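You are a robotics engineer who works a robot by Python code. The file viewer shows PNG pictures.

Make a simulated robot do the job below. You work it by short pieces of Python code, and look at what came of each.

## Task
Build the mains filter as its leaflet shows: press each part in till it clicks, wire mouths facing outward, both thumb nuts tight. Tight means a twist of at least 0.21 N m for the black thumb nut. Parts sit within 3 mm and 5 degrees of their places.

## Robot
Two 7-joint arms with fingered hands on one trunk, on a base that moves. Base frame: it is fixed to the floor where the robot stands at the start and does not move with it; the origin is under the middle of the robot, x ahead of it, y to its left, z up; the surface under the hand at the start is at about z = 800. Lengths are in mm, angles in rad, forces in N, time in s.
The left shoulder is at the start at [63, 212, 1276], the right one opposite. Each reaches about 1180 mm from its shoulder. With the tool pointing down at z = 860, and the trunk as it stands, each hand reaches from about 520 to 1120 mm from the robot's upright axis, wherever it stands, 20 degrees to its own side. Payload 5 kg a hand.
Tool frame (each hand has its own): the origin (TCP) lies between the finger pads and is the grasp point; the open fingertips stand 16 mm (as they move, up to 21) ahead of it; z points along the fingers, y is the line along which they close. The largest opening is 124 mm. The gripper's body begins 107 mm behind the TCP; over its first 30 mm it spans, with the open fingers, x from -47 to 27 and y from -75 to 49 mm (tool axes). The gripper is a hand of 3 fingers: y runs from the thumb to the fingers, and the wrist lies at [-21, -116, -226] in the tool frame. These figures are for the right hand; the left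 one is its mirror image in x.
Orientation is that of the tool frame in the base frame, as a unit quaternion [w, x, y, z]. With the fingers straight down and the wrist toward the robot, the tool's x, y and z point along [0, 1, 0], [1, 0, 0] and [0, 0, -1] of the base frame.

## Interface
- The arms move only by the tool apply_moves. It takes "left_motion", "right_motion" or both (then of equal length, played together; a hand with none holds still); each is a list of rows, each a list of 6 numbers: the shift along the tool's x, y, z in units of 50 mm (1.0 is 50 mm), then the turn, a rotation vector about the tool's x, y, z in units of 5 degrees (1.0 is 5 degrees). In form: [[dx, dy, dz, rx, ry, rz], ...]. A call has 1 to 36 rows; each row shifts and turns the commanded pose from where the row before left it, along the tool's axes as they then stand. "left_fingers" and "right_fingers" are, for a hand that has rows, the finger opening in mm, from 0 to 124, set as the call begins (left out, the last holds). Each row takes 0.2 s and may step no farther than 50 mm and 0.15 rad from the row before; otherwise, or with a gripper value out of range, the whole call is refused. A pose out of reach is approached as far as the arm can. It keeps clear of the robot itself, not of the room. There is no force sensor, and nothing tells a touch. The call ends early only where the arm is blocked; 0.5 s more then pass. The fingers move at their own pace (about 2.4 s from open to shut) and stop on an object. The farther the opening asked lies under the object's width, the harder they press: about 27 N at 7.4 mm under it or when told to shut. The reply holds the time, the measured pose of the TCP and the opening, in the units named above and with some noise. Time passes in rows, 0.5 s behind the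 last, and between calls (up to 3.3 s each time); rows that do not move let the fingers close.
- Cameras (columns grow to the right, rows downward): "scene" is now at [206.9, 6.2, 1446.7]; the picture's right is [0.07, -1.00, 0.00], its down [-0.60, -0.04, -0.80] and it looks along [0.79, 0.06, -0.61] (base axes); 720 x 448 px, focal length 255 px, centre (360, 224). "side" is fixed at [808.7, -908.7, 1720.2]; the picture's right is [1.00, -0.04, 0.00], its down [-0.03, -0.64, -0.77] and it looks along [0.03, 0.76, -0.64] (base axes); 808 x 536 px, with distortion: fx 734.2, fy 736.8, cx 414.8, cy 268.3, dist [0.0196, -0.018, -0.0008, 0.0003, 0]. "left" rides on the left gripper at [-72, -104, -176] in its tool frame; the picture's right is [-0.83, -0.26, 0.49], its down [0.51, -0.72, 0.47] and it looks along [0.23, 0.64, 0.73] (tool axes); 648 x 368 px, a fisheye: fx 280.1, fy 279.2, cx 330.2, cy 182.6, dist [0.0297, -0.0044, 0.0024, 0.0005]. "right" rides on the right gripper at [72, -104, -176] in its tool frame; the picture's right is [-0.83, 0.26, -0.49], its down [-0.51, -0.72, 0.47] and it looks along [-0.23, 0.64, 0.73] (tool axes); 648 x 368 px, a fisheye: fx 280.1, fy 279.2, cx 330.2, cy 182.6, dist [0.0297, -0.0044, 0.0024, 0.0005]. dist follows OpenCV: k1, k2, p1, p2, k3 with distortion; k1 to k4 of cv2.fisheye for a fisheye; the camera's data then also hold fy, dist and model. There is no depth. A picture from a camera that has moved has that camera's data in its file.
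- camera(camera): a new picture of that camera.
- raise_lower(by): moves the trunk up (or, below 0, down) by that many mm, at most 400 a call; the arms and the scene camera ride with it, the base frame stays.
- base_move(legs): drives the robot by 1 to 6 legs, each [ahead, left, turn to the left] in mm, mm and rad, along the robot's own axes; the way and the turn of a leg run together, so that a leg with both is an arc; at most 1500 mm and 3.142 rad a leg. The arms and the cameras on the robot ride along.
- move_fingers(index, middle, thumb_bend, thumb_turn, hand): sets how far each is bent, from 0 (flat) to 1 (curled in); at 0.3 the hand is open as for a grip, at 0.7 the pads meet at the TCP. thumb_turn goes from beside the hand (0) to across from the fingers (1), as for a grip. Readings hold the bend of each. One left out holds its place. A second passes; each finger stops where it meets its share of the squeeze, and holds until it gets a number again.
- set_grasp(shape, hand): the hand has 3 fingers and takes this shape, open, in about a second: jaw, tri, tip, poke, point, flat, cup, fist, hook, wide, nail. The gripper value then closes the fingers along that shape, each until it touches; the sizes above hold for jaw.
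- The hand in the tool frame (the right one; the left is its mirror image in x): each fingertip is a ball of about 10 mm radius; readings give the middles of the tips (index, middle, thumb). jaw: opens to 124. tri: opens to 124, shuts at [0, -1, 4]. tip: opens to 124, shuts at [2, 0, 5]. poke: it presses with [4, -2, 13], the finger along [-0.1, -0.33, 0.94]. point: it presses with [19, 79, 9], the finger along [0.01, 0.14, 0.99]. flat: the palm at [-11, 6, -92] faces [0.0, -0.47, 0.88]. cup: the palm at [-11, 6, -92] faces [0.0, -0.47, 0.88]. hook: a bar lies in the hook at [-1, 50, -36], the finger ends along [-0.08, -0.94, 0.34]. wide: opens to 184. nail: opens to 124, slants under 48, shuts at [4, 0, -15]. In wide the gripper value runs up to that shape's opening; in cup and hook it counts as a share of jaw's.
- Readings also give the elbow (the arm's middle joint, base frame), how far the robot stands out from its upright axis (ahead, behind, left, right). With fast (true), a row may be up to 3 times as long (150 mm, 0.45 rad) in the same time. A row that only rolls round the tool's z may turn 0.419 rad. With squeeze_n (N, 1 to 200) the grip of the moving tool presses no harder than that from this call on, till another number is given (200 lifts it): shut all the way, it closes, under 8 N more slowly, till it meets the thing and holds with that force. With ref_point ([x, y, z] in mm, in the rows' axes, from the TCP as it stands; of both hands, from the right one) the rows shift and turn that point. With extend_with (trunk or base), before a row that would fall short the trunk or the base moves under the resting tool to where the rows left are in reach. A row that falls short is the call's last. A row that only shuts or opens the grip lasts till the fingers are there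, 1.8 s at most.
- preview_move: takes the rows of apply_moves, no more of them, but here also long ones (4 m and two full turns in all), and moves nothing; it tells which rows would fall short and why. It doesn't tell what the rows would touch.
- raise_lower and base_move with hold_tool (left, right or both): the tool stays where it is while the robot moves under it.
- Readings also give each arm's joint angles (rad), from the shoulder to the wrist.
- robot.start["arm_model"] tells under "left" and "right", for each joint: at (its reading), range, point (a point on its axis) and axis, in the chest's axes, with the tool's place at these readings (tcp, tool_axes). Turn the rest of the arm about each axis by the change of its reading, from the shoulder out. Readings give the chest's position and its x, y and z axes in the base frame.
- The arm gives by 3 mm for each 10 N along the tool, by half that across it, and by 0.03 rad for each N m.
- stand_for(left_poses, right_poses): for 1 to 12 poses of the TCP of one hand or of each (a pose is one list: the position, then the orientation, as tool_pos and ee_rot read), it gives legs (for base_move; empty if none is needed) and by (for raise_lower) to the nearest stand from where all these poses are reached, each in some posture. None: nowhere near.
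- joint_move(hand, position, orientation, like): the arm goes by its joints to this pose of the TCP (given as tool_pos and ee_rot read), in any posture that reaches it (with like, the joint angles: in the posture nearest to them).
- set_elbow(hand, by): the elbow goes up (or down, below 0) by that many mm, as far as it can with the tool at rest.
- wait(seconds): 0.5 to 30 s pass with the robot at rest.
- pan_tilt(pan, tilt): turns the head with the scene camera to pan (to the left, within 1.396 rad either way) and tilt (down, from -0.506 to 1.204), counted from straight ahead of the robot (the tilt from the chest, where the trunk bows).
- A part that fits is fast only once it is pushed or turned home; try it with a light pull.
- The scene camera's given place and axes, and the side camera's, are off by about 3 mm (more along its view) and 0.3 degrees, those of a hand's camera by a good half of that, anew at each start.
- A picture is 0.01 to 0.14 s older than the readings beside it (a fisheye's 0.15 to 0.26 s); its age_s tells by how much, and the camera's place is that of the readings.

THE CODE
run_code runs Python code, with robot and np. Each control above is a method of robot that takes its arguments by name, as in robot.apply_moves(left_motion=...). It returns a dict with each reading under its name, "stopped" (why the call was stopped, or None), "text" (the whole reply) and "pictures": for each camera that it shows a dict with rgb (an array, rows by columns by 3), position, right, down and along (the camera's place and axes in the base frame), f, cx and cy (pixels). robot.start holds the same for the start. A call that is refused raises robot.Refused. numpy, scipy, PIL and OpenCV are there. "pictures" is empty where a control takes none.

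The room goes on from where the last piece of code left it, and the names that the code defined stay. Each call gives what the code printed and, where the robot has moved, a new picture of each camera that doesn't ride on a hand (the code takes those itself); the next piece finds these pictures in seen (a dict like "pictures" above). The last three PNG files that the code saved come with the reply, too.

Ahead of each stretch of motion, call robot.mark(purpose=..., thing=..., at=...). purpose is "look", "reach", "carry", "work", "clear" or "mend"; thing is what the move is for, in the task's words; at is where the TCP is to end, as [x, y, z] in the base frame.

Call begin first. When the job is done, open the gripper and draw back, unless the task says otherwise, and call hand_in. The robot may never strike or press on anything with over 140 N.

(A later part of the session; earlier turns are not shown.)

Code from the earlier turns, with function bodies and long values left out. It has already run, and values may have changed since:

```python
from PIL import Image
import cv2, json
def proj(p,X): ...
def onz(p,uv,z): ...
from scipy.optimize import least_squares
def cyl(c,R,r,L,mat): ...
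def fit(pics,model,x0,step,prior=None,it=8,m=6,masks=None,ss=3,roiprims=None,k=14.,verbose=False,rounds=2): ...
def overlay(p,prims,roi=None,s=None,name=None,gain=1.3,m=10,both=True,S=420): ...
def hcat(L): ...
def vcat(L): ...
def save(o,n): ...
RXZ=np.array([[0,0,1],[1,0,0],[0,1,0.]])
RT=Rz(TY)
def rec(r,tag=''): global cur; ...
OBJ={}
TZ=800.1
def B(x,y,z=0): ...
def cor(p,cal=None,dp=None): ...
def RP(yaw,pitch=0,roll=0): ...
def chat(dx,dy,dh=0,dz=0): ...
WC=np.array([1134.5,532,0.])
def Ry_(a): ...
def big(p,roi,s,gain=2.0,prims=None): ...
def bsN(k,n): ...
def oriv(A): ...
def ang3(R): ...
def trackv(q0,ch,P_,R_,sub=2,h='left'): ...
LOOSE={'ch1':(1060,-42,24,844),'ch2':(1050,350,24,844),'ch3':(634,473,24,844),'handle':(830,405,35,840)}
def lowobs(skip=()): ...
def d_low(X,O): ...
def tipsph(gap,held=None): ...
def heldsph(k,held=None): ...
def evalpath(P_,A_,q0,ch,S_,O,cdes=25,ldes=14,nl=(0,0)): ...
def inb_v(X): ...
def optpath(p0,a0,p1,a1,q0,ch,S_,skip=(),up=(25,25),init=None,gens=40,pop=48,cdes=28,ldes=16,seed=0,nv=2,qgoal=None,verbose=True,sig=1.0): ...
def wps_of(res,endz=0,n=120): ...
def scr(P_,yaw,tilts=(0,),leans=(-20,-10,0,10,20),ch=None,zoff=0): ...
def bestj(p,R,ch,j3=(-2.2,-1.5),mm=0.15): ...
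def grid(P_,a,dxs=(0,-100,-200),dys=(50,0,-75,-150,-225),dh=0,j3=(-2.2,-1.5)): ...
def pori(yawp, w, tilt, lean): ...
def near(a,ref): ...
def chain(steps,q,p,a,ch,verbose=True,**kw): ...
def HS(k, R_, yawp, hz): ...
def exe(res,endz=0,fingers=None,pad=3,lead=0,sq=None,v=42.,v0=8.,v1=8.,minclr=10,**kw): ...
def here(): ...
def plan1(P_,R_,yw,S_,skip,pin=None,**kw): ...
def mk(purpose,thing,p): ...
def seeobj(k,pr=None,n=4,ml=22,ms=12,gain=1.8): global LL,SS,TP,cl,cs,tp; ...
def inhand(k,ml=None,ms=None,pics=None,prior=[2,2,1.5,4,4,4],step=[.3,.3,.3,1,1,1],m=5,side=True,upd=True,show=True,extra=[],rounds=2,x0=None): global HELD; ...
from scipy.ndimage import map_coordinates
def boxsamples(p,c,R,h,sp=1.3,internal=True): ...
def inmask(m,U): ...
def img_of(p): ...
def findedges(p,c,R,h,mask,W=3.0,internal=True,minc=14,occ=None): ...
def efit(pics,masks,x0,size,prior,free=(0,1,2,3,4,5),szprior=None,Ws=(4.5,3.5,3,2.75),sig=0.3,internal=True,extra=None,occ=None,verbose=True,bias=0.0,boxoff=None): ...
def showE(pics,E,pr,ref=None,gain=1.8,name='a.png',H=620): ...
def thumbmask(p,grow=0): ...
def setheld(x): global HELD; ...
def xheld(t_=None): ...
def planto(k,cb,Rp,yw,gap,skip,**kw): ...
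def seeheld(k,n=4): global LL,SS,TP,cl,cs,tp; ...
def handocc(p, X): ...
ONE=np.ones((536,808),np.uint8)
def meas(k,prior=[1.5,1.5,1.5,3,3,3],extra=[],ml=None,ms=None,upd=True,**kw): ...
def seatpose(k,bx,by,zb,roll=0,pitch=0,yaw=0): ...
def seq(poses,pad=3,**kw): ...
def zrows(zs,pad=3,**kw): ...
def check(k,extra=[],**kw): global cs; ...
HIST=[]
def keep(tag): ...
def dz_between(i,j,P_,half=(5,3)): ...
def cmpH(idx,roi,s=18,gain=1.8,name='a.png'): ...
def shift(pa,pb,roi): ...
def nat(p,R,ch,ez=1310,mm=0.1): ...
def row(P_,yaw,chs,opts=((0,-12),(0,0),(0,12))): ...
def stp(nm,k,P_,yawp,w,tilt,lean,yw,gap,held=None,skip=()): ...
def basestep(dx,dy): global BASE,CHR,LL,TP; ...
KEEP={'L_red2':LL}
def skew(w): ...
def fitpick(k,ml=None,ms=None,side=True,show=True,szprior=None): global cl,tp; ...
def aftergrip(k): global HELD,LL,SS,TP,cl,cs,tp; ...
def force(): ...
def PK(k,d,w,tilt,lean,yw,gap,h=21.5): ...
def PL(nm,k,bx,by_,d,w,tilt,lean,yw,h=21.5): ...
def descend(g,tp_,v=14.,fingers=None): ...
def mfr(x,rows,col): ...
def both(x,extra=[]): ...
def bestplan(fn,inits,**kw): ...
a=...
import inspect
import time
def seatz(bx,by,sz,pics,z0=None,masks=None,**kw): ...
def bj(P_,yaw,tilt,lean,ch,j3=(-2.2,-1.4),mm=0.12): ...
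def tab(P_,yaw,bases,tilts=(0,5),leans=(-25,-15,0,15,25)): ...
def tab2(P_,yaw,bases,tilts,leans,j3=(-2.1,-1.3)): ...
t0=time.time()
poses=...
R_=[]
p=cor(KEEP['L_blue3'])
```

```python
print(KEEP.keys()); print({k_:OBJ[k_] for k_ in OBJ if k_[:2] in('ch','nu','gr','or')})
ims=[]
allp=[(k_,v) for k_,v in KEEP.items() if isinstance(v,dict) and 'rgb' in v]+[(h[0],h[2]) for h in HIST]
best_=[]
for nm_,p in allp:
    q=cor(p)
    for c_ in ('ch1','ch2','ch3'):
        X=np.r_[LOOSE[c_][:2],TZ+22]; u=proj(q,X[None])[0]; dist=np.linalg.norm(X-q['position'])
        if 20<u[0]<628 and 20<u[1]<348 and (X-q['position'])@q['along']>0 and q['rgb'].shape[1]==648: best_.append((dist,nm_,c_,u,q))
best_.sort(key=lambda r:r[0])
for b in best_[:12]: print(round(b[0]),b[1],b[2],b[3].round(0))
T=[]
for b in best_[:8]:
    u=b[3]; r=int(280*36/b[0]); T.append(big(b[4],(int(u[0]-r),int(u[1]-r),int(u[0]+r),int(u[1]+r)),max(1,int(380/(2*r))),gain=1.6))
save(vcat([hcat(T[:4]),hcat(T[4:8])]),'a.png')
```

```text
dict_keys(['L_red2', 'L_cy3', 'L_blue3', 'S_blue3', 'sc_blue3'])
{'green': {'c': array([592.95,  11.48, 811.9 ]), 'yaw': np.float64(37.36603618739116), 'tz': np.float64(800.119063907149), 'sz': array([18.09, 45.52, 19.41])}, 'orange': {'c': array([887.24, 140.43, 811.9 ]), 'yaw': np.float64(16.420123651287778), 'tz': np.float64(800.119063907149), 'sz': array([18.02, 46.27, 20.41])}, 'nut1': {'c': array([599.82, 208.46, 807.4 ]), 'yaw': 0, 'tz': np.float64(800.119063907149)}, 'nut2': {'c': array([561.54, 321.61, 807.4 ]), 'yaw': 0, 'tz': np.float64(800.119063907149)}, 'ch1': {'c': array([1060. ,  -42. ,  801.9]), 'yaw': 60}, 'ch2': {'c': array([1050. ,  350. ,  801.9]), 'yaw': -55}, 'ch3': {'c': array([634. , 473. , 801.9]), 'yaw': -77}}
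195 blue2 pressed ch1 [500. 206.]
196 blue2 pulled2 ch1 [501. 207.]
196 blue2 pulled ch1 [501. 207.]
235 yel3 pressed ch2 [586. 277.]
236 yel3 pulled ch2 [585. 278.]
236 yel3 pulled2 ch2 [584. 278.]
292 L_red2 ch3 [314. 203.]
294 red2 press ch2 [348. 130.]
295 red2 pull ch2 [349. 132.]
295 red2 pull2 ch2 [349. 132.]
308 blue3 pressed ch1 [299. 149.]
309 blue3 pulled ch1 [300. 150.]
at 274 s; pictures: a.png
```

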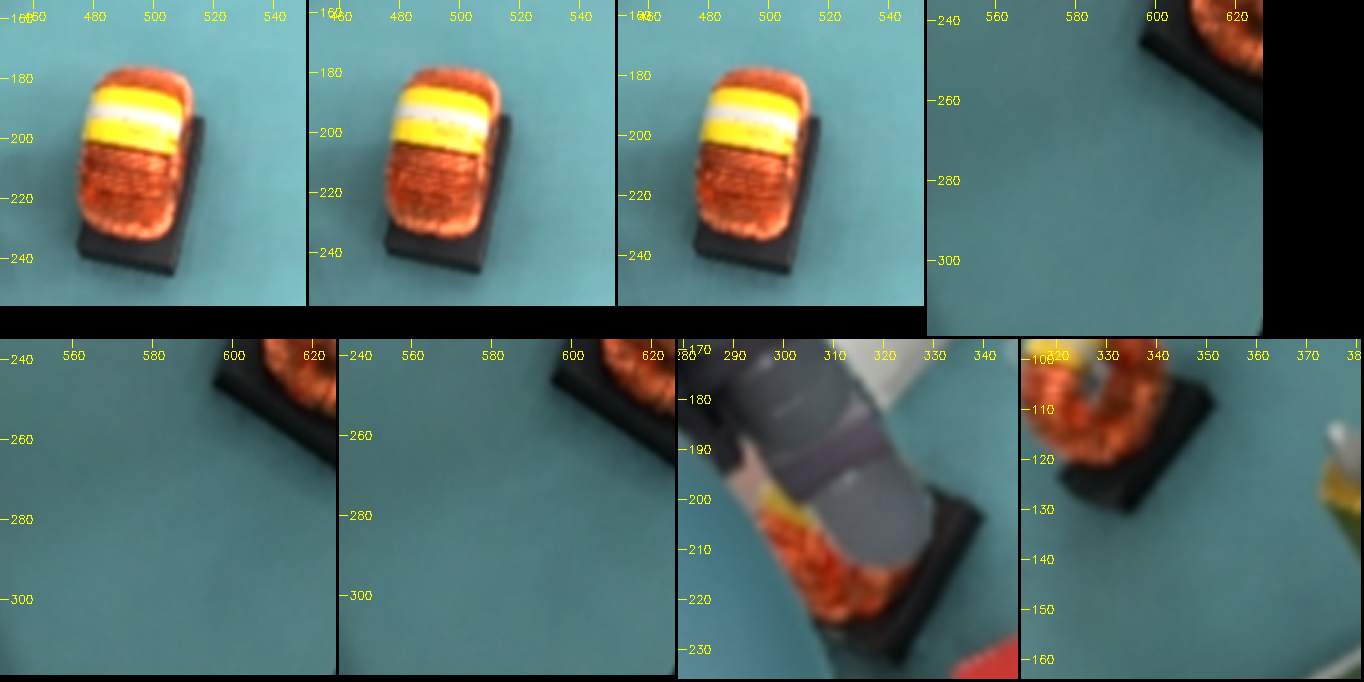

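```python
S0=cor(KEEP['S_blue3'])
for nm_,uv in (('ch1',(538,336)),('ch2',(491.5,188.5)),('ch3',(307.5,177))): print(nm_,onz(S0,uv,TZ+25))
H={h[0]:h for h in HIST}
T=[big(S0,(520,320,556,358),12,gain=1.6),big(S0,(474,174,510,212),12,gain=1.6),big(S0,(290,160,326,198),12,gain=1.6)]
T2=[big(cor(H['blue3 pressed'][2]),(270,118,330,178),7,gain=1.6),big(cor(H['red2 press'][2]),(298,76,362,140),7,gain=1.6),big(cor(H['yel3 pressed'][2]),(580,200,648,280),5,gain=1.6)]
save(vcat([hcat(T),hcat(T2)]),'a.png')
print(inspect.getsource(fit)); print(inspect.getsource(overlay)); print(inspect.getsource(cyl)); print(RXZ)
```

```text
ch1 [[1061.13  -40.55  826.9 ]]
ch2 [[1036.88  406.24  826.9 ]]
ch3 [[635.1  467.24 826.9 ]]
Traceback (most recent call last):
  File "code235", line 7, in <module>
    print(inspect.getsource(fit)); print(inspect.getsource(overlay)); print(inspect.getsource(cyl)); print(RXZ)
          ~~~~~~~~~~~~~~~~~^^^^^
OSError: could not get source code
at 274 s; pictures: a.png
```

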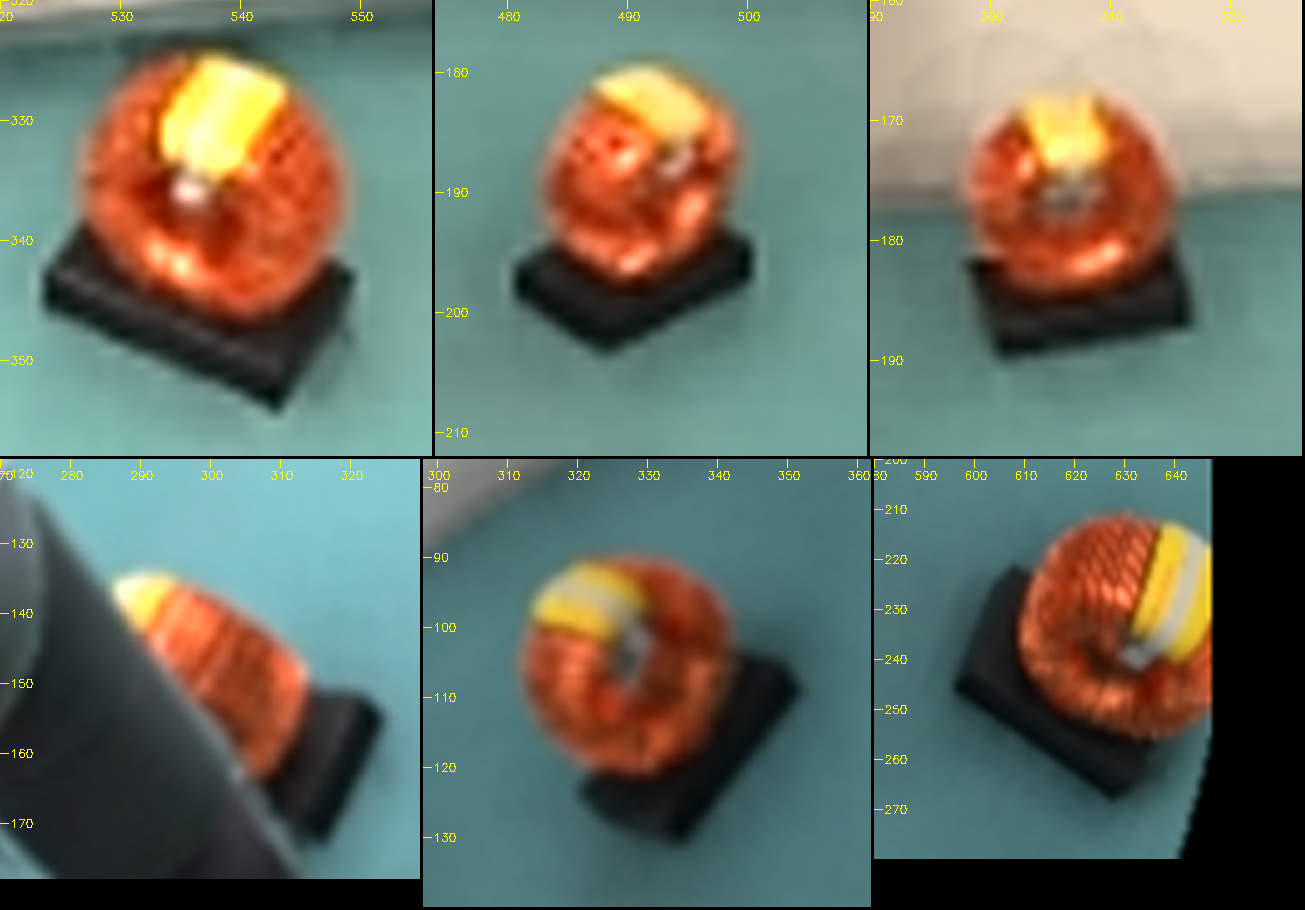

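```python
p_=robot.start['pictures']['side']; im=Image.fromarray(np.asarray(p_['rgb'])[174:212,474:510]).resize((432,456),Image.BICUBIC); im.save('b.png')
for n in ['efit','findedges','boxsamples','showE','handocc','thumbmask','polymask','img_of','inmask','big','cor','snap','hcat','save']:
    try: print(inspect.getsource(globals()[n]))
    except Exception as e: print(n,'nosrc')
print(RXZ, cyl([0,0,0],np.eye(3),1,2,'a'))
```

```text
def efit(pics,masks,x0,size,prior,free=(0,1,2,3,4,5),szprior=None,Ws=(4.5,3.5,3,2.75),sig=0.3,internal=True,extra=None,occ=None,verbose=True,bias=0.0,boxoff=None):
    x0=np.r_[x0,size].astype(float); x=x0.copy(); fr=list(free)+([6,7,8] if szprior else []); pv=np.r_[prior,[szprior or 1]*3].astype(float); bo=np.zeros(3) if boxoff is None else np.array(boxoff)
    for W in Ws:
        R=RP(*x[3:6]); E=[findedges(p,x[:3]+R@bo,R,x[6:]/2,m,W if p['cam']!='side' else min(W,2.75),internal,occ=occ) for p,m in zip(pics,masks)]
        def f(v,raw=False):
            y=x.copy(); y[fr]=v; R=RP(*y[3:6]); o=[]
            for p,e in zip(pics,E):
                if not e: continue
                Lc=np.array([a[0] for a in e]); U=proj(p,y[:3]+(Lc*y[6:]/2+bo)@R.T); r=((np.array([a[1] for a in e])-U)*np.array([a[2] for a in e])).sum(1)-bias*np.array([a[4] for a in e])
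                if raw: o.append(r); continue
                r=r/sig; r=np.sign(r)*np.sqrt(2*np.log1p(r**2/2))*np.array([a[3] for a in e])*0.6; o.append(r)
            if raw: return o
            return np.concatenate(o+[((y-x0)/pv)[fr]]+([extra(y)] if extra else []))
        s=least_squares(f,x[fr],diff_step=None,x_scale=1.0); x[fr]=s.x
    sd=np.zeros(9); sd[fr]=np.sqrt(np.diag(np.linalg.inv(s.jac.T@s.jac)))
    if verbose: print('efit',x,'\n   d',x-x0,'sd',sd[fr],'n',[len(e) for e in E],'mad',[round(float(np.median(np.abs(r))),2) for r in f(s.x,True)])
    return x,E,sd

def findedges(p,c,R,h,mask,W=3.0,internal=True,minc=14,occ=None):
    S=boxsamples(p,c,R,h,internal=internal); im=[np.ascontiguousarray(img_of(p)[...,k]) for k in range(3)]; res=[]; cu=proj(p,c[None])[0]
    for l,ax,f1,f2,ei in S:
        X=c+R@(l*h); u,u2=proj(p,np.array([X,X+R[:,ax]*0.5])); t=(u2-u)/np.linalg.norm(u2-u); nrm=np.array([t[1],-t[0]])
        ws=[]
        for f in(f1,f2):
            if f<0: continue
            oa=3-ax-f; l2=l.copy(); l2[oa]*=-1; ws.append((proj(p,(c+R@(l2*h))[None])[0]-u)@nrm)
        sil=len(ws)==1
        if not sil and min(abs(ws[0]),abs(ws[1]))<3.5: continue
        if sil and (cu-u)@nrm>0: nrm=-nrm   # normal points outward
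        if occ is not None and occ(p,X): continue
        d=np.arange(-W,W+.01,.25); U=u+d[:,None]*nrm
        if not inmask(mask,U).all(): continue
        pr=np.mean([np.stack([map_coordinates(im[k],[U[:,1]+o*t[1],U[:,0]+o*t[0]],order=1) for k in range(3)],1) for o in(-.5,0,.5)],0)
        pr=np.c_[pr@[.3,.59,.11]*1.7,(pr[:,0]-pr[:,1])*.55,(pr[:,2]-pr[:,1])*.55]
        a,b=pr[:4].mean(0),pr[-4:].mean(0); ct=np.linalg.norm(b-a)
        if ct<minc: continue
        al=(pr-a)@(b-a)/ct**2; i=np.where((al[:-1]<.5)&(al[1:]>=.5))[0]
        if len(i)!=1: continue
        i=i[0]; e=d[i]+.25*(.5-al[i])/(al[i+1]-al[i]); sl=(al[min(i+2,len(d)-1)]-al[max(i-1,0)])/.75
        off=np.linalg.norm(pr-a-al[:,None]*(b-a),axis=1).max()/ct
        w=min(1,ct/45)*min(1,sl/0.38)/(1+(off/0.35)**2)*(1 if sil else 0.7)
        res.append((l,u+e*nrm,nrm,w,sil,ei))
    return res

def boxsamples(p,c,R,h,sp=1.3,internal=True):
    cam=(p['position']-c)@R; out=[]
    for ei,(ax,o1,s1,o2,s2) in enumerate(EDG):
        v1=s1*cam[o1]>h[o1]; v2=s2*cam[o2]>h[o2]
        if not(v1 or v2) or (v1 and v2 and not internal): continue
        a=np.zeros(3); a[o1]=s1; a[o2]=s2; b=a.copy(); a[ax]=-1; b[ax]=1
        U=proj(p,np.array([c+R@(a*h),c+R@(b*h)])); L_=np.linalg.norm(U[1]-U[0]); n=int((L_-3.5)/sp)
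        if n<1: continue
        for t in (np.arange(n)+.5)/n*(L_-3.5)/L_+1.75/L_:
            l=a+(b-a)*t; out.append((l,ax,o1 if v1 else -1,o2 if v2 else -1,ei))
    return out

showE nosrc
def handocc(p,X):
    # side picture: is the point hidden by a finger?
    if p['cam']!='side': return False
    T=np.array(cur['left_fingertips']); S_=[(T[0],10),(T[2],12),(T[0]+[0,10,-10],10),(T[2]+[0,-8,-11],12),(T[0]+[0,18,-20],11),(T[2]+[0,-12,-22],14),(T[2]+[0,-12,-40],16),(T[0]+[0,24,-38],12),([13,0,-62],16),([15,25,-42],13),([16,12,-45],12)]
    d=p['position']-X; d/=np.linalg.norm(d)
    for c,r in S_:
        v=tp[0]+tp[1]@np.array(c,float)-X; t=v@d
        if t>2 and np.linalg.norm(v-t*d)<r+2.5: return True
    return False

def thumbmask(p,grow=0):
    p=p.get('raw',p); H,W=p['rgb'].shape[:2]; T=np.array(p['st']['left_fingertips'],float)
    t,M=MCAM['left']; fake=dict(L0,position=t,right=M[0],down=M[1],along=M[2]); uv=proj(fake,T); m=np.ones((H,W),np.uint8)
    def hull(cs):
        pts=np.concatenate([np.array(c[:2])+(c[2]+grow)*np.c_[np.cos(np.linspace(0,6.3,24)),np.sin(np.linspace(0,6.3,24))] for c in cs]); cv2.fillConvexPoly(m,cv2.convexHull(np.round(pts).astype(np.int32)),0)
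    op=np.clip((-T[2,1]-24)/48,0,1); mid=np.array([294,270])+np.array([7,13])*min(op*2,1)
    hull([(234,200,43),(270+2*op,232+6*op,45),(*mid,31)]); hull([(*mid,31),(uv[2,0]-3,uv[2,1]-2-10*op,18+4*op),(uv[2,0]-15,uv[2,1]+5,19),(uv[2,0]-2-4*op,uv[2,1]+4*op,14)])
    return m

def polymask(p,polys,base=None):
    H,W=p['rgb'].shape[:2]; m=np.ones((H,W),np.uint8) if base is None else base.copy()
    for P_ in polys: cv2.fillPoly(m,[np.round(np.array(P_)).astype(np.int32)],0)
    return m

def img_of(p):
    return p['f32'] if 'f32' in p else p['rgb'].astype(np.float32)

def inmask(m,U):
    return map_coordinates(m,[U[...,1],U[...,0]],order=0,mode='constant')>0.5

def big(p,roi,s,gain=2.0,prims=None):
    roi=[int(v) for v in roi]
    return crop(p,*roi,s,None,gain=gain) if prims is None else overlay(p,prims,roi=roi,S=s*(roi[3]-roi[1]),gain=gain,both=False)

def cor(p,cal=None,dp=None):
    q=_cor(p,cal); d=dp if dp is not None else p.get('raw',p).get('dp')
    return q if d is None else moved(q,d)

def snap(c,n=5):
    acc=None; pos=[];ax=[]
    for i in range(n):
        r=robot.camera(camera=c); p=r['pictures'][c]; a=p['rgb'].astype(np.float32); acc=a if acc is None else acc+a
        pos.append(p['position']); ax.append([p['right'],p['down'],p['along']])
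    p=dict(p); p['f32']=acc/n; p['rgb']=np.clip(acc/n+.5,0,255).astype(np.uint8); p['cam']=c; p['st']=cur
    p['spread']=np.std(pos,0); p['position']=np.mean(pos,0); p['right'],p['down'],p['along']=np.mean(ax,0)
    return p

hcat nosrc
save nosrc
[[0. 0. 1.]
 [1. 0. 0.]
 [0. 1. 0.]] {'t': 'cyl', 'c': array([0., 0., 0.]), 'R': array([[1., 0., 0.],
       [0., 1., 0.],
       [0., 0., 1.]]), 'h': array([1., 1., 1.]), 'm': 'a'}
at 274 s; pictures: b.png
```

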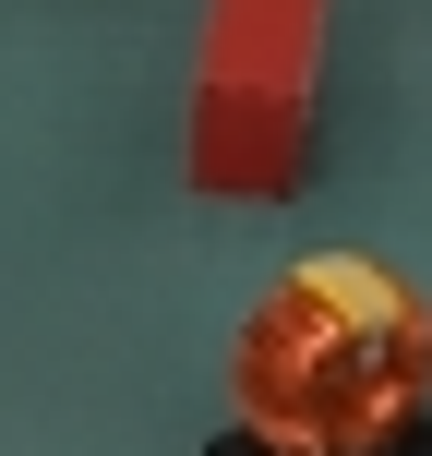

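```python
found=[]
def walk(nm_,v,dep=0):
    if isinstance(v,dict):
        if 'rgb' in v and hasattr(v['rgb'],'shape'):
            if v['rgb'].shape[:2]==(536,808): found.append((v.get('st',{}).get('clock',-1) if isinstance(v.get('st'),dict) else -1,nm_,v))
        elif dep<2:
            for k_,w in list(v.items())[:60]: walk(nm_+'.'+str(k_),w,dep+1)
    elif isinstance(v,(list,tuple)) and dep<2 and len(v)<200:
        for i,w in enumerate(v): walk(nm_+'[%d]'%i,w,dep+1)
for n_,v in list(globals().items()):
    if n_ not in('found','LOG','allp','best_'): walk(n_,v)
seen_t={}
for t_,n_,v in found: seen_t.setdefault(round(t_),(n_,v))
ts=sorted(seen_t); print([(t_,seen_t[t_][0]) for t_ in ts])
T=[]
for t_ in ts[:24]:
    im=Image.fromarray(np.asarray(seen_t[t_][1]['rgb'])[150:250,450:550]).resize((200,200),Image.BICUBIC); ImageDraw.Draw(im).text((3,3),str(t_),fill=(255,255,0)); T.append(np.asarray(im))
while len(T)%6: T.append(np.zeros_like(T[0]))
Image.fromarray(np.vstack([np.hstack(T[i:i+6]) for i in range(0,len(T),6)])).save('a.png')
a=np.asarray(robot.start['pictures']['side']['rgb'])[150:480,210:650]; b=KEEP['S_blue3']['rgb'][150:480,210:650]
Image.fromarray(np.hstack([a,b])).resize((1584,594),Image.BICUBIC).save('b.png')
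```

```text
[(-1, 'seen.side'), (0, 'PIC.S0'), (15, 'S3'), (17, 'S4'), (20, 'S5'), (36, 'PIC.S6'), (40, 'S7'), (43, 'S8'), (57, 'S'), (122, 'HIST[0][1]'), (125, 'HIST[1][1]'), (126, 'HIST[2][1]'), (128, 'HIST[3][1]'), (129, 'HIST[4][1]'), (146, 'HIST[5][1]'), (148, 'HIST[6][1]'), (149, 'HIST[7][1]'), (168, 'HIST[8][1]'), (171, 'HIST[9][1]'), (174, 'HIST[10][1]'), (176, 'HIST[11][1]'), (177, 'HIST[12][1]'), (189, 'HIST[13][1]'), (190, 'HIST[14][1]'), (192, 'HIST[15][1]'), (193, 'HIST[16][1]'), (194, 'HIST[17][1]'), (196, 'HIST[18][1]'), (232, 'HIST[19][1]'), (234, 'HIST[20][1]'), (235, 'HIST[21][1]'), (242, 'S0'), (253, 'HIST[22][1]'), (255, 'HIST[23][1]'), (256, 'HIST[24][1]'), (272, 'HIST[25][1]'), (273, 'HIST[26][1]'), (274, 'SS')]
Traceback (most recent call last):
  File "code237", line 17, in <module>
    im=Image.fromarray(np.asarray(seen_t[t_][1]['rgb'])[150:250,450:550]).resize((200,200),Image.BICUBIC); ImageDraw.Draw(im).text((3,3),str(t_),fill=(255,255,0)); T.append(np.asarray(im))
                                                                                                           ^^^^^^^^^
NameError: name 'ImageDraw' is not defined
at 274 s; pictures: none, as the robot has not moved
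```

```python
from PIL import ImageDraw
T=[]
for t_ in [0,15,20,36,43,57,122,129,146,168,189,242]:
    im=Image.fromarray(np.asarray(seen_t[t_][1]['rgb'])[150:250,450:550]).resize((300,300),Image.BICUBIC); ImageDraw.Draw(im).text((3,3),str(t_),fill=(255,255,0)); T.append(np.asarray(im))
Image.fromarray(np.vstack([np.hstack(T[i:i+4]) for i in range(0,len(T),4)])).save('a.png')
a=np.asarray(robot.start['pictures']['side']['rgb'])[150:480,210:650]; b=KEEP['S_blue3']['rgb'][150:480,210:650]
Image.fromarray(np.hstack([a,b])).resize((1584,594),Image.BICUBIC).save('b.png')
```

```text
at 274 s; pictures: a.png, b.png
```

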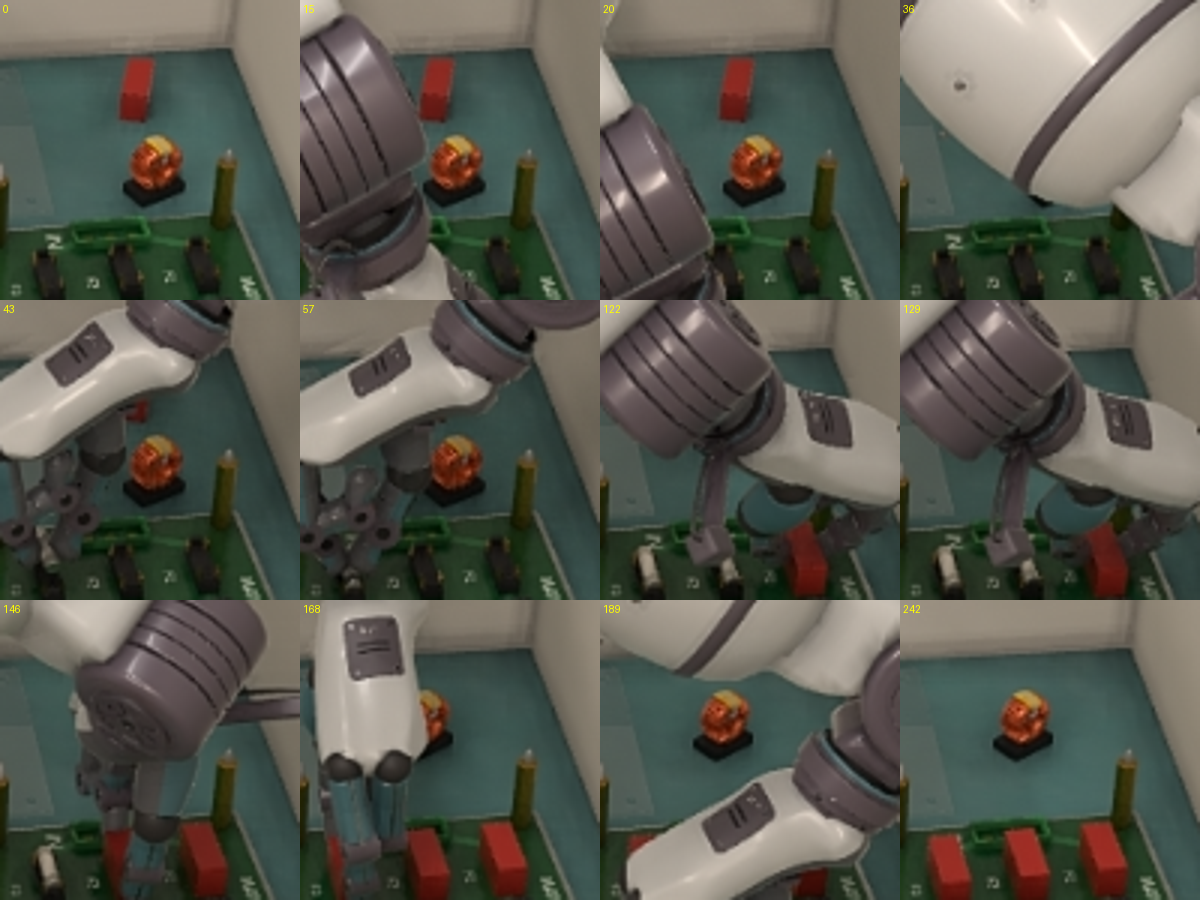

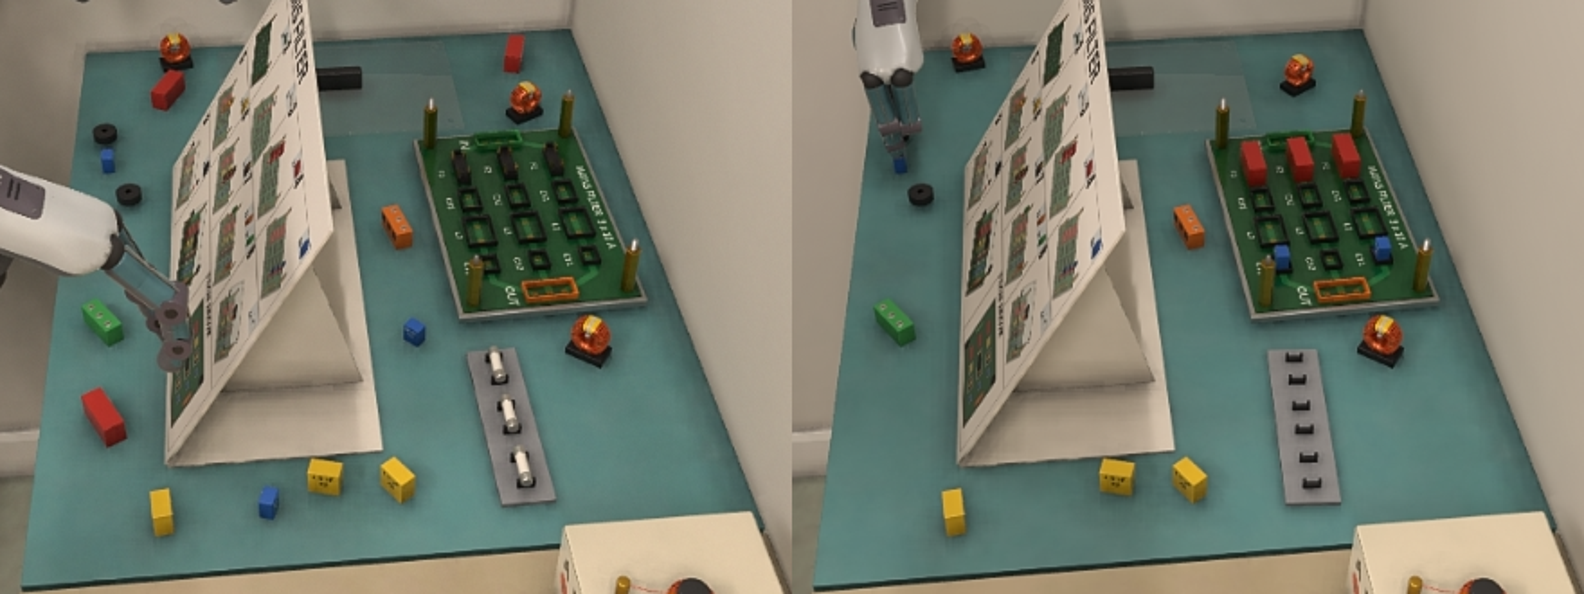

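```python
CHS=np.array([24.,38.,7.,17.5,19.,25.,3.])   # base w,l,h; ring radius, thickness, centre height, squareness
_u,_v=np.meshgrid(np.linspace(0,2*np.pi,72,endpoint=False),np.linspace(-np.pi/2,np.pi/2,17))
def ringpts(s):
    a=7.; e=2/s[6]; rad=s[3]-a+a*np.abs(np.cos(_v))**e; axl=s[4]/2*np.sign(np.sin(_v))*np.abs(np.sin(_v))**e
    return np.c_[axl.ravel(),(rad*np.cos(_u)).ravel(),(s[5]+rad*np.sin(_u)).ravel()]
def edge1(im,u,nrm,W,minc=14):
    t=np.array([-nrm[1],nrm[0]]); d=np.arange(-W,W+.01,.25); U=u+d[:,None]*nrm
    pr=np.mean([np.stack([map_coordinates(im[k],[U[:,1]+o*t[1],U[:,0]+o*t[0]],order=1) for k in range(3)],1) for o in(-.5,0,.5)],0)
    pr=np.c_[pr@[.3,.59,.11]*0.9,(pr[:,0]-pr[:,1])*.9,(pr[:,2]-pr[:,1])*.7]
    a,b=pr[:4].mean(0),pr[-4:].mean(0); ct=np.linalg.norm(b-a)
    if ct<minc: return None
    al=(pr-a)@(b-a)/ct**2; i=np.where((al[:-1]<.5)&(al[1:]>=.5))[0]
    if len(i)!=1: return None
    i=i[0]; e=d[i]+.25*(.5-al[i])/(al[i+1]-al[i]); sl=(al[min(i+2,len(d)-1)]-al[max(i-1,0)])/.75
    off=np.linalg.norm(pr-a-al[:,None]*(b-a),axis=1).max()/ct
    return u+e*nrm,min(1,ct/45)*min(1,sl/0.38)/(1+(off/0.35)**2)
def chedges(p,x,s,mask,W,occ=None,base=True):
    R=RP(*x[3:6]); X=x[:3]+ringpts(s)@R.T; U=proj(p,X); hi=cv2.convexHull(U.astype(np.float32),returnPoints=False)[:,0]; Hh=U[hi]
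    im=[np.ascontiguousarray(img_of(p)[...,k]) for k in range(3)]; er=[]; per=np.linalg.norm(np.diff(np.r_[Hh,Hh[:1]],axis=0),axis=1).sum()
    for a in np.linspace(0,2*np.pi,int(per/1.4),endpoint=False):
        n_=np.array([np.cos(a),np.sin(a)]); j=(U@n_).argmax(); u=U[j]
        if occ is not None and occ(p,X[j]): continue
        if not inmask(mask,u+np.linspace(-W,W,5)[:,None]*n_).all(): continue
        e=edge1(im,u,n_,W)
        if e: er.append((e[0],n_,e[1]))
    m2=mask.copy(); c_=Hh.mean(0); cv2.fillConvexPoly(m2,np.round(c_+(Hh-c_)*(1-0.5/np.linalg.norm(Hh-c_,axis=1)[:,None])).astype(np.int32),0)
    eb=findedges(p,x[:3]+R@[0,0,s[2]/2],R,s[:3]/2,m2,W,False,occ=occ) if base else []
    return er,eb
def cfit(groups,s0=None,sprior=None,prior=(3,3,1,5,2,2),free=(0,1,3),Ws=(4.5,3.5,3,2.75),occ=None,sig=0.3,verbose=True,base=True):
    # groups: list of (x0,pics,masks)
    s0=CHS if s0 is None else np.array(s0,float); s=s0.copy(); X0=[np.array(g_[0],float) for g_ in groups]; Xs=[a.copy() for a in X0]; fr=list(free); pv=np.array(prior,float); nf=len(fr)
    for W in Ws:
        E=[[chedges(p,x,s,m,W if p['cam']!='side' else min(W,2.75),occ,base) for p,m in zip(g_[1],g_[2])] for x,g_ in zip(Xs,groups)]
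        def f(v):
            s_=v[-7:] if sprior is not None else s; o=[]; rp=ringpts(s_)
            for i,g_ in enumerate(groups):
                y=Xs[i].copy(); y[fr]=v[i*nf:(i+1)*nf]; R=RP(*y[3:6]); o.append(((y-X0[i])/pv)[fr])
                for p,(er,eb) in zip(g_[1],E[i]):
                    rr=[];ww=[]
                    if er:
                        U=proj(p,y[:3]+rp@R.T); N=np.array([a[1] for a in er]); rr.append((np.array([a[0] for a in er])*N).sum(1)-(U@N.T).max(0)); ww.append([a[2]*0.8 for a in er])
                    if eb:
                        U=proj(p,y[:3]+(np.array([a[0] for a in eb])*s_[:3]/2+[0,0,s_[2]/2])@R.T); rr.append(((np.array([a[1] for a in eb])-U)*np.array([a[2] for a in eb])).sum(1)); ww.append([a[3] for a in eb])
                    if rr: r=np.concatenate(rr)/sig; o.append(np.sign(r)*np.sqrt(2*np.log1p(r**2/2))*np.concatenate(ww)*0.6)
            if sprior is not None: o.append((s_-s0)/np.array(sprior))
            return np.concatenate(o)
        v0=np.concatenate([x[fr] for x in Xs]+([s] if sprior is not None else [])); so=least_squares(f,v0,diff_step=None,x_scale=1.0)
        for i in range(len(groups)): Xs[i][fr]=so.x[i*nf:(i+1)*nf]
        if sprior is not None: s=so.x[-7:].copy()
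    sd=np.sqrt(np.diag(np.linalg.inv(so.jac.T@so.jac)))
    if verbose:
        for i,x in enumerate(Xs): print('cfit',x,'d',x-X0[i],'sd',sd[i*nf:(i+1)*nf],[(len(a),len(b)) for a,b in E[i]])
        if sprior is not None: print('shape',s,sd[-7:])
    return Xs,s,E,sd
def cshow(items,s=None,name='a.png',Hh=420,gain=1.7,percol=3):
    s=CHS if s is None else s; T=[]
    for x,p,e in items:
        R=RP(*x[3:6]); U=proj(p,x[:3]+ringpts(s)@R.T); Hl=U[cv2.convexHull(U.astype(np.float32),returnPoints=False)[:,0]]
        C=np.array([[a,b,c] for a in(-1,1) for b in(-1,1) for c in(0,2)])*s[:3]/2; V=proj(p,x[:3]+C@R.T); A=np.r_[Hl,V]; lo=np.floor(A.min(0)-7).astype(int); hi=np.ceil(A.max(0)+7).astype(int); sc=Hh/(hi[1]-lo[1])
        M=np.float32([[sc,0,-lo[0]*sc],[0,sc,-lo[1]*sc]]); im=cv2.warpAffine(np.clip(img_of(p)*gain,0,255).astype(np.uint8),M,(int((hi[0]-lo[0])*sc),Hh),flags=cv2.INTER_CUBIC); q=lambda u:np.round((np.array(u)-lo)*sc).astype(np.int32)
        cv2.polylines(im,[q(Hl)],True,(255,0,255),1)
        for i in range(8):
            for j in range(i):
                if (np.abs(C[i]-C[j])>0).sum()==1: cv2.line(im,tuple(map(int,q(V[i]))),tuple(map(int,q(V[j]))),(255,0,255),1)
        if e:
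            for a in e[0]: cv2.circle(im,tuple(map(int,q(a[0]))),2 if a[2]>.4 else 1,(255,255,0),-1)
            for a in e[1]: cv2.circle(im,tuple(map(int,q(a[1]))),2 if a[3]>.4 else 1,(0,255,255),-1)
        T.append(im)
    rows_=[np.hstack(T[i:i+percol]) for i in range(0,len(T),percol)]; Wm=max(r.shape[1] for r in rows_)
    Image.fromarray(np.vstack([np.pad(r,((0,0),(0,Wm-r.shape[1]),(0,0))) for r in rows_])).save(name)
ONEL=np.ones((368,648),np.uint8)
pA=cor(H['blue2 pressed'][2]); pB=cor(H['red2 press'][2]); pC=cor(H['yel3 pressed'][2]); mC=ONEL.copy(); mC[:,644:]=0
G=[(np.r_[1060,-42,TZ,60,0,0],[S0,pA],[ONE,ONEL]),(np.r_[1037,406,TZ,-48,0,0],[S0,pB,pC],[ONE,ONEL,mC]),(np.r_[634,470,TZ,-77,0,0],[S0],[ONE])]
Xs,s,E,sd=cfit(G,sprior=[1.5,1.5,1.5,1.5,1.5,1.5,0.7],Ws=(6,5,4,3.5,3,2.75))
cshow([(x,p,e) for x,g_,Eg in zip(Xs,G,E) for p,e in zip(g_[1],Eg)],s)
```

```text
cfit [1061.03  -38.52  801.9    55.21    0.      0.  ] d [ 1.03  3.48  0.   -4.79  0.    0.  ] sd [0.1  0.07 0.31] [(47, 22), (113, 63)]
cfit [1036.15  405.3   801.9   -53.4     0.      0.  ] d [-0.85 -0.7   0.   -5.4   0.    0.  ] sd [0.08 0.15 0.44] [(36, 15), (68, 34), (65, 53)]
cfit [633.31 469.23 801.9  -75.24   0.     0.  ] d [-0.69 -0.77  0.    1.76  0.    0.  ] sd [0.38 0.56 3.24] [(37, 12)]
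shape [23.49 37.69  7.77 18.19 19.73 24.83  2.96] [0.21 0.19 0.36 0.12 0.32 0.18 0.24]
at 274 s; pictures: a.png
```

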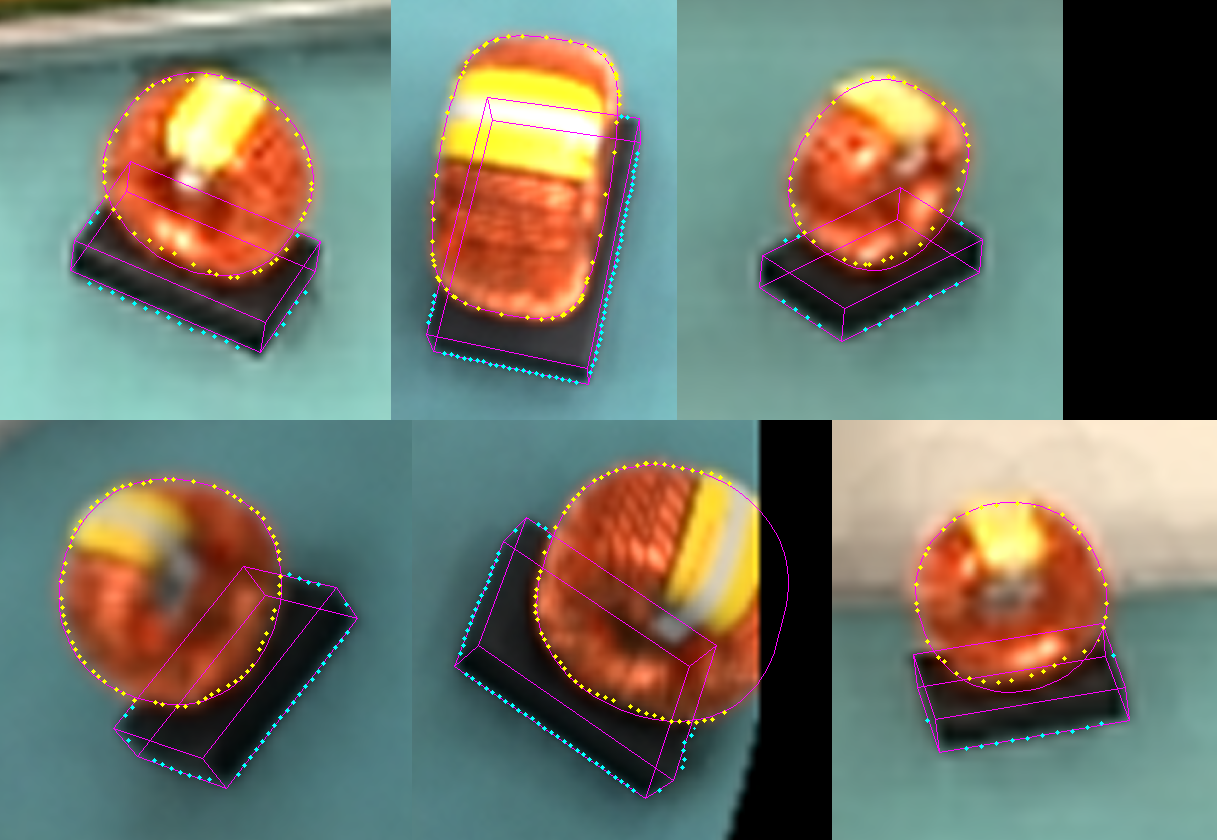

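```python
CHS=s.copy()
for c_,x_ in zip(('ch1','ch2','ch3'),Xs): OBJ[c_]={'c':x_[:3].copy(),'yaw':x_[3]}; LOOSE[c_]=(x_[0],x_[1],24,846)
def T3(P_,yaw,tl,leans,ch,mm=0.15):
    rr=[bj(P_,yaw,tl,l,ch,j3=(-2.1,-1.0),mm=mm) for l in leans]; return ' '.join('  -' if r is None else '%3.0f'%r[0] for r in rr)
tb=lambda k_,h:np.r_[OBJ[k_]['c'][:2],TZ+h]
jobs=[('CX2',B(0,23.9,18.5),10,2),('CX1',B(52,23.9,18.5),10,-2),('yel1',tb('yel1',21),13,-1),('ch1 58',tb('ch1',35),58,-2),('ch1 -122',tb('ch1',35),-122,-2),('ch2 -50',tb('ch2',35),-50,-2),('ch2 130',tb('ch2',35),130,-2),
('L1',B(52,-28,33),9,-2),('L2',B(0,-28,33),9,-1),('L3 9',B(-52,-28,33),9,2),('L3 -171',B(-52,-28,33),-171,-1),('ch3 L',tb('ch3',24),16,-2),('ch3 W 90',np.r_[630,430,TZ+35],90,-2),('ch3 W 20',np.r_[630,430,TZ+35],20,-2),('ch3 W -20',np.r_[630,400,TZ+35],-20,-2)]
bs=[(0,0),(0,85),(0,85,-10),(0,0,-10),(20,40,-5)]
print(' '*10+' | '.join('%-19s'%str(b_) for b_ in bs))
for n_,P_,yw,tl in jobs: print('%-10s'%n_+' | '.join(T3(P_,yw,tl,(-20,-10,0,10,20),chat(*b_)) for b_ in bs))
```

```text
(0, 0)              | (0, 85)             | (0, 85, -10)        | (0, 0, -10)         | (20, 40, -5)       
CX2         3   8   8   2  -3 |  11   9   7   2   1 |  13  16   8   8   7 |  10  14  14   8  -1 |   9  13  12   6   1
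CX1        13  14  10   2 -16 |  19  19  14   6  -5 |  22  22  18   9   4 |  16  17  14   5 -16 |  17  17  13   4  -8
yel1        -   -   -   -   - |   -   -  23   -   - |   -   -   -   -   - |   -   -   -   -   - |   -   -   -   -   -
ch1 58     35  58  41  14 -10 |  35  58  47  25  -5 |  35  58  55  32   0 |  35  58  48  19  -6 |  35  58  50  27  -5
ch1 -122   34   1 -32   -   - |  34   1 -32   -   - |  34   1 -32 -64   - |  34   1 -32 -64   - |  34   1 -32 -64   -
ch2 -50    -1   -   -   -   - | -13 -28 -51   -   - | -18 -28 -51   -   - |  -1 -25   -   -   - |  -3 -27 -50   -   -
ch2 130     -   -   - -18   9 |   -   - -43 -18   9 |   - -67 -43 -18   9 |   -   - -43 -18   9 |   -   - -43 -18   9
L1         20  21  22  16  -2 |  20  21  22  20   6 |  20  21  22  22   9 |  20  21  22  19   0 |  20  21  22  18   5
L2          9  15  15  10  -1 |  11  15  14   8  -4 |  19  16  14   8   2 |  16  15  15  10   0 |  15  19  13  12   1
L3 9        4   1  -2  -6 -11 |   3  -0  -4  -8 -11 |   2  -1  -4  -8 -10 |   4   1  -3  -7 -11 |   3   0  -3  -8 -12
L3 -171     -   -  13   6   0 |   -  17  10   4  -2 |  21  16   9   3  -3 |   -  17  12   5  -1 |   -  17  11   4  -2
ch3 L      12   6   - -55 -92 | -17 -24 -46 -71 -98 |   9 -11 -44 -69 -102 |  12   6 -30 -63 -98 |  12   1   - -64 -97
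ch3 W 90    -  17  16  16  16 | -15 -19 -20 -19 -19 |  -2   6  11  -8   - |  17  17  16  16  16 |  17  17  16  16   -
ch3 W 20   49  40  14 -20 -45 | -14 -11 -19   - -63 |  15  11 -12   - -56 |  49  42  16 -19 -52 |  41  31   3 -21 -52
ch3 W -20  30   2 -22   -   - | -15 -27 -49 -73   - |   5 -13 -45 -63 -91 |  38   6 -21 -55 -87 |  18   - -30 -57 -88
at 274 s; pictures: none, as the robot has not moved
```

```python
poses={'CX2':(B(0,23.9,18.5),10,2),'yel1':(tb('yel1',21),13,0),'yel2':(tb('yel2',21),82,-1)}
R_=[]
for dh in (0,-8,-16,-24,-32):
    for dx in (-70,-100,-130,-160,-190):
        for dy in (0,-40,-80,-120,-160):
            ch=chat(dx,dy,dh); v=[]
            for n_,(P_,yw,tl) in poses.items():
                r=bj(P_,yw,tl,-6,ch,j3=(-2.08,-1.3),mm=0.17); v.append(-99 if r is None else r[0])
            R_.append((min(v),dx,dy,dh,np.round(v)))
R_.sort(key=lambda r:-r[0])
for r in R_[:16]: print(r)
print([(j['range']) for j in robot.start['arm_model']['left']['joints']] if 'joints' in robot.start['arm_model']['left'] else robot.start['arm_model']['left'])
for b_ in [(-160,-80,-24),(-160,-80,-16)]:
    for n_,(P_,yw,tl) in poses.items(): print(b_,n_,bj(P_,yw,tl,-6,chat(*b_),j3=(-2.08,-1.3),mm=0.1))
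```

```text
(np.float64(18.198096176127095), -160, -160, -32, array([18., 27., 24.]))
(np.float64(16.87525484771095), -190, -80, -32, array([17., 27., 24.]))
(np.float64(15.186813178430597), -190, -40, -32, array([15., 27., 19.]))
(np.float64(14.19935872578229), -190, 0, -32, array([16., 27., 14.]))
(np.float64(13.573969312567243), -160, -120, -24, array([14., 27., 24.]))
(np.float64(12.901849124474722), -160, -40, -24, array([13., 27., 14.]))
(np.float64(12.195605184342583), -160, -80, -24, array([12., 27., 20.]))
(np.float64(11.878137926857946), -130, -120, -16, array([12., 27., 22.]))
(np.float64(11.705017676395371), -190, -80, -24, array([12., 27., 24.]))
(np.float64(11.03919763732118), -160, -40, -16, array([11., 27., 16.]))
(np.float64(10.729104331121647), -160, -160, -24, array([11., 27., 24.]))
(np.float64(10.676749081874789), -100, -80, -8, array([11., 27., 12.]))
(np.float64(10.660154774202795), -190, 0, -24, array([11., 27., 15.]))
(np.float64(10.126705063512475), -190, -40, -24, array([10., 27., 20.]))
(np.float64(9.987712860896124), -160, -80, -16, array([10., 27., 22.]))
(np.float64(9.863224915521897), -130, -80, -16, array([10., 27., 16.]))
{'at': [0.9238, 0.40771, -0.10385, 2.22303, 0.42516, -1.99334, 0.35413], 'range': [[-1.15192, 2.96706], [-0.40143, 2.56563], [-2.56563, 2.56563], [0.03491, 2.51327], [-2.86234, 2.86234], [-2.00713, 2.00713], [-3.00197, 3.00197]], 'point': [[20.0, 127.9, 0.0], [20.0, 211.7, 0.0], [125.1, 268.6, -79.4], [393.1, 398.0, -237.1], [436.0, 362.5, -102.4], [453.4, 267.6, 182.0], [501.5, 267.6, 155.2]], 'axis': [[0.0, -1.0, 0.0], [0.6028, 0.0, 0.7979], [-0.7325, -0.3965, 0.5534], [0.2522, -0.9131, -0.3204], [-0.058, 0.3163, -0.9469], [-0.1688, -0.9379, -0.3029], [-0.8736, 0.0, 0.4866]], 'slides': [False, False, False, False, False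, False, False], 'tcp': [650.6, 246.2, 22.6], 'tool_axes': [[0.0, 1.0, -0.0001], [0.9144, 0.0, 0.4049], [0.4049, -0.0001, -0.9144]]}
(-160, -80, -24) CX2 (np.float64(12.195605184342583), 'bulge/leaflet', array([ 1.44,  1.37, -1.95,  1.09,  1.32, -0.42,  0.63]))
(-160, -80, -24) yel1 (np.float64(27.112917971201853), 'pip/leaflet', array([ 0.84,  1.33, -1.5 ,  2.31,  0.21, -1.44,  1.92]))
(-160, -80, -24) yel2 (np.float64(20.037648309097207), 'bulge/leaflet', array([ 1.57,  1.04, -2.06,  1.8 ,  1.12, -1.62,  2.72]))
(-160, -80, -16) CX2 (np.float64(9.987712860896124), 'bulge/leaflet', array([ 1.54,  1.17, -2.06,  1.01,  1.4 , -0.43,  0.57]))
(-160, -80, -16) yel1 (np.float64(27.117153330426312), 'pip/leaflet', array([ 0.74,  1.18, -1.31,  2.26,  0.21, -1.47,  1.72]))
(-160, -80, -16) yel2 (np.float64(21.99469570740223), 'bulge/leaflet', array([ 1.56,  0.88, -2.03,  1.72,  1.11, -1.65,  2.67]))
at 274 s; pictures: none, as the robot has not moved
```

```python
k='yel1'; o=OBJ[k]; o['c']=np.array([667.6,-218.4,813.9]); o['yaw']=8.3
def PK2(k,d,w,tilt,lean,yw,gap,h): o=OBJ[k]; return stp(k,k,np.r_[o['c'][:2],TZ+h],o['yaw']+d,w,tilt,lean,yw,gap,skip=('CX3',))
for ln in (-8,-14):
    print(ln); out=chain([PK2(k,0,15.7,0,ln,13,27,21),PL('CX2',k,0,23.9,0,15.7,2,ln,10,h=19)],*here(),gens=70,up=(30,30),ldes=22)
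    print(out[0]['Y'][::4].round(0)); print(out[0]['qs'][::4]); print(out[0]['c'].round(0)); print(out[1]['c'].round(0))
```

```text
-8
yel1       cost 1705 len 717 zmax 916 | clr min 13 end 26 low 23 | margin 0.08 J6max -0.85 | qend [ 1.24  0.71 -2.05  2.38  0.19 -1.8   2.04]
CX2        cost 1273 len 751 zmax 980 | clr min 9 end 9 low 18 | margin 0.08 J6max -0.67 | qend [ 1.6   1.09 -2.05  1.53  0.74 -0.67  1.14]
[[ 967.  170.  843. -169.    0.   10.]
 [ 949.  138.  886. -160.    2.   10.]
 [ 897.   30.  907. -129.    9.    8.]
 [ 858.  -91.  915.  -93.   17.    4.]
 [ 869. -171.  900.  -66.   22.   -2.]
 [ 889. -210.  875.  -46.   22.   -8.]
 [ 859. -224.  858.  -27.   17.  -11.]
 [ 767. -223.  859.   -5.    8.  -10.]
 [ 683. -219.  861.   10.    1.   -8.]]
[[ 1.53  0.69 -1.99  0.88  1.89 -1.7  -2.76]
 [ 1.6   0.8  -1.96  1.09  1.95 -1.68 -2.5 ]
 [ 1.64  0.95 -1.92  1.51  2.02 -1.35 -1.78]
 [ 1.71  0.97 -1.99  1.85  1.76 -0.95 -0.84]
 [ 1.74  0.82 -2.05  1.92  1.36 -0.85 -0.01]
 [ 1.68  0.71 -2.04  1.9   1.09 -0.93  0.51]
 [ 1.6   0.71 -2.01  2.01  0.79 -1.09  1.03]
 [ 1.46  0.76 -1.99  2.26  0.48 -1.43  1.6 ]
 [ 1.3   0.73 -2.01  2.42  0.27 -1.78  1.97]]
[14. 13. 16. 23. 35. 51. 70. 83. 69. 46. 34. 30. 28. 27. 29. 28. 26. 29. 35. 38. 36. 34. 32. 28. 26. 30. 33. 29. 35. 40. 39. 32. 30. 31. 31. 26.]
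[26. 31. 30. 27. 25. 28. 31. 33. 32. 28. 29. 28. 28. 31. 29. 27. 27. 25. 28. 34. 34. 26. 26. 29. 31. 34. 34. 31. 30. 31. 35. 40. 41. 36. 33.  9.]
-14
yel1       cost 1611 len 704 zmax 893 | clr min 13 end 30 low 22 | margin 0.11 J6max -0.90 | qend [ 1.4   0.56 -2.22  2.35  0.36 -1.85  2.17]
CX2        cost 1005 len 684 zmax 885 | clr min 12 end 12 low 15 | margin 0.11 J6max -0.74 | qend [ 1.67  1.04 -2.15  1.55  0.66 -0.74  1.22]
[[ 967.  170.  843. -169.    0.   10.]
 [ 958.  155.  882. -163.    2.   11.]
 [ 932.   98.  891. -142.   10.   12.]
 [ 916.   14.  891. -112.   19.   11.]
 [ 928.  -80.  879.  -80.   26.    5.]
 [ 933. -163.  863.  -50.   29.   -3.]
 [ 885. -213.  855.  -23.   23.  -10.]
 [ 777. -226.  859.   -2.   11.  -13.]
 [ 684. -220.  861.   11.    1.  -14.]]
[[ 1.53  0.69 -1.99  0.88  1.89 -1.7  -2.76]
 [ 1.6   0.77 -1.98  1.03  1.91 -1.7  -2.58]
 [ 1.63  0.87 -1.95  1.28  1.97 -1.51 -2.07]
 [ 1.66  0.9  -1.96  1.51  1.92 -1.22 -1.39]
 [ 1.7   0.81 -2.03  1.62  1.71 -0.97 -0.63]
 [ 1.73  0.67 -2.1   1.68  1.4  -0.9   0.18]
 [ 1.71  0.63 -2.12  1.88  1.02 -1.03  0.98]
 [ 1.62  0.65 -2.13  2.2   0.64 -1.4   1.69]
 [ 1.47  0.59 -2.17  2.39  0.44 -1.82  2.1 ]]
[14. 13. 15. 19. 26. 35. 45. 57. 69. 81. 82. 79. 73. 61. 51. 43. 37. 31. 27. 30. 46. 48. 38. 33. 38. 31. 37. 39. 41. 49. 47. 37. 34. 35. 35. 30.]
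[30. 35. 34. 30. 27. 29. 33. 33. 27. 27. 27. 27. 29. 30. 27. 28. 33. 38. 41. 41. 41. 39. 38. 36. 36. 37. 38. 40. 42. 42. 42. 41. 40. 38. 36. 12.]
at 274 s; pictures: none, as the robot has not moved
```

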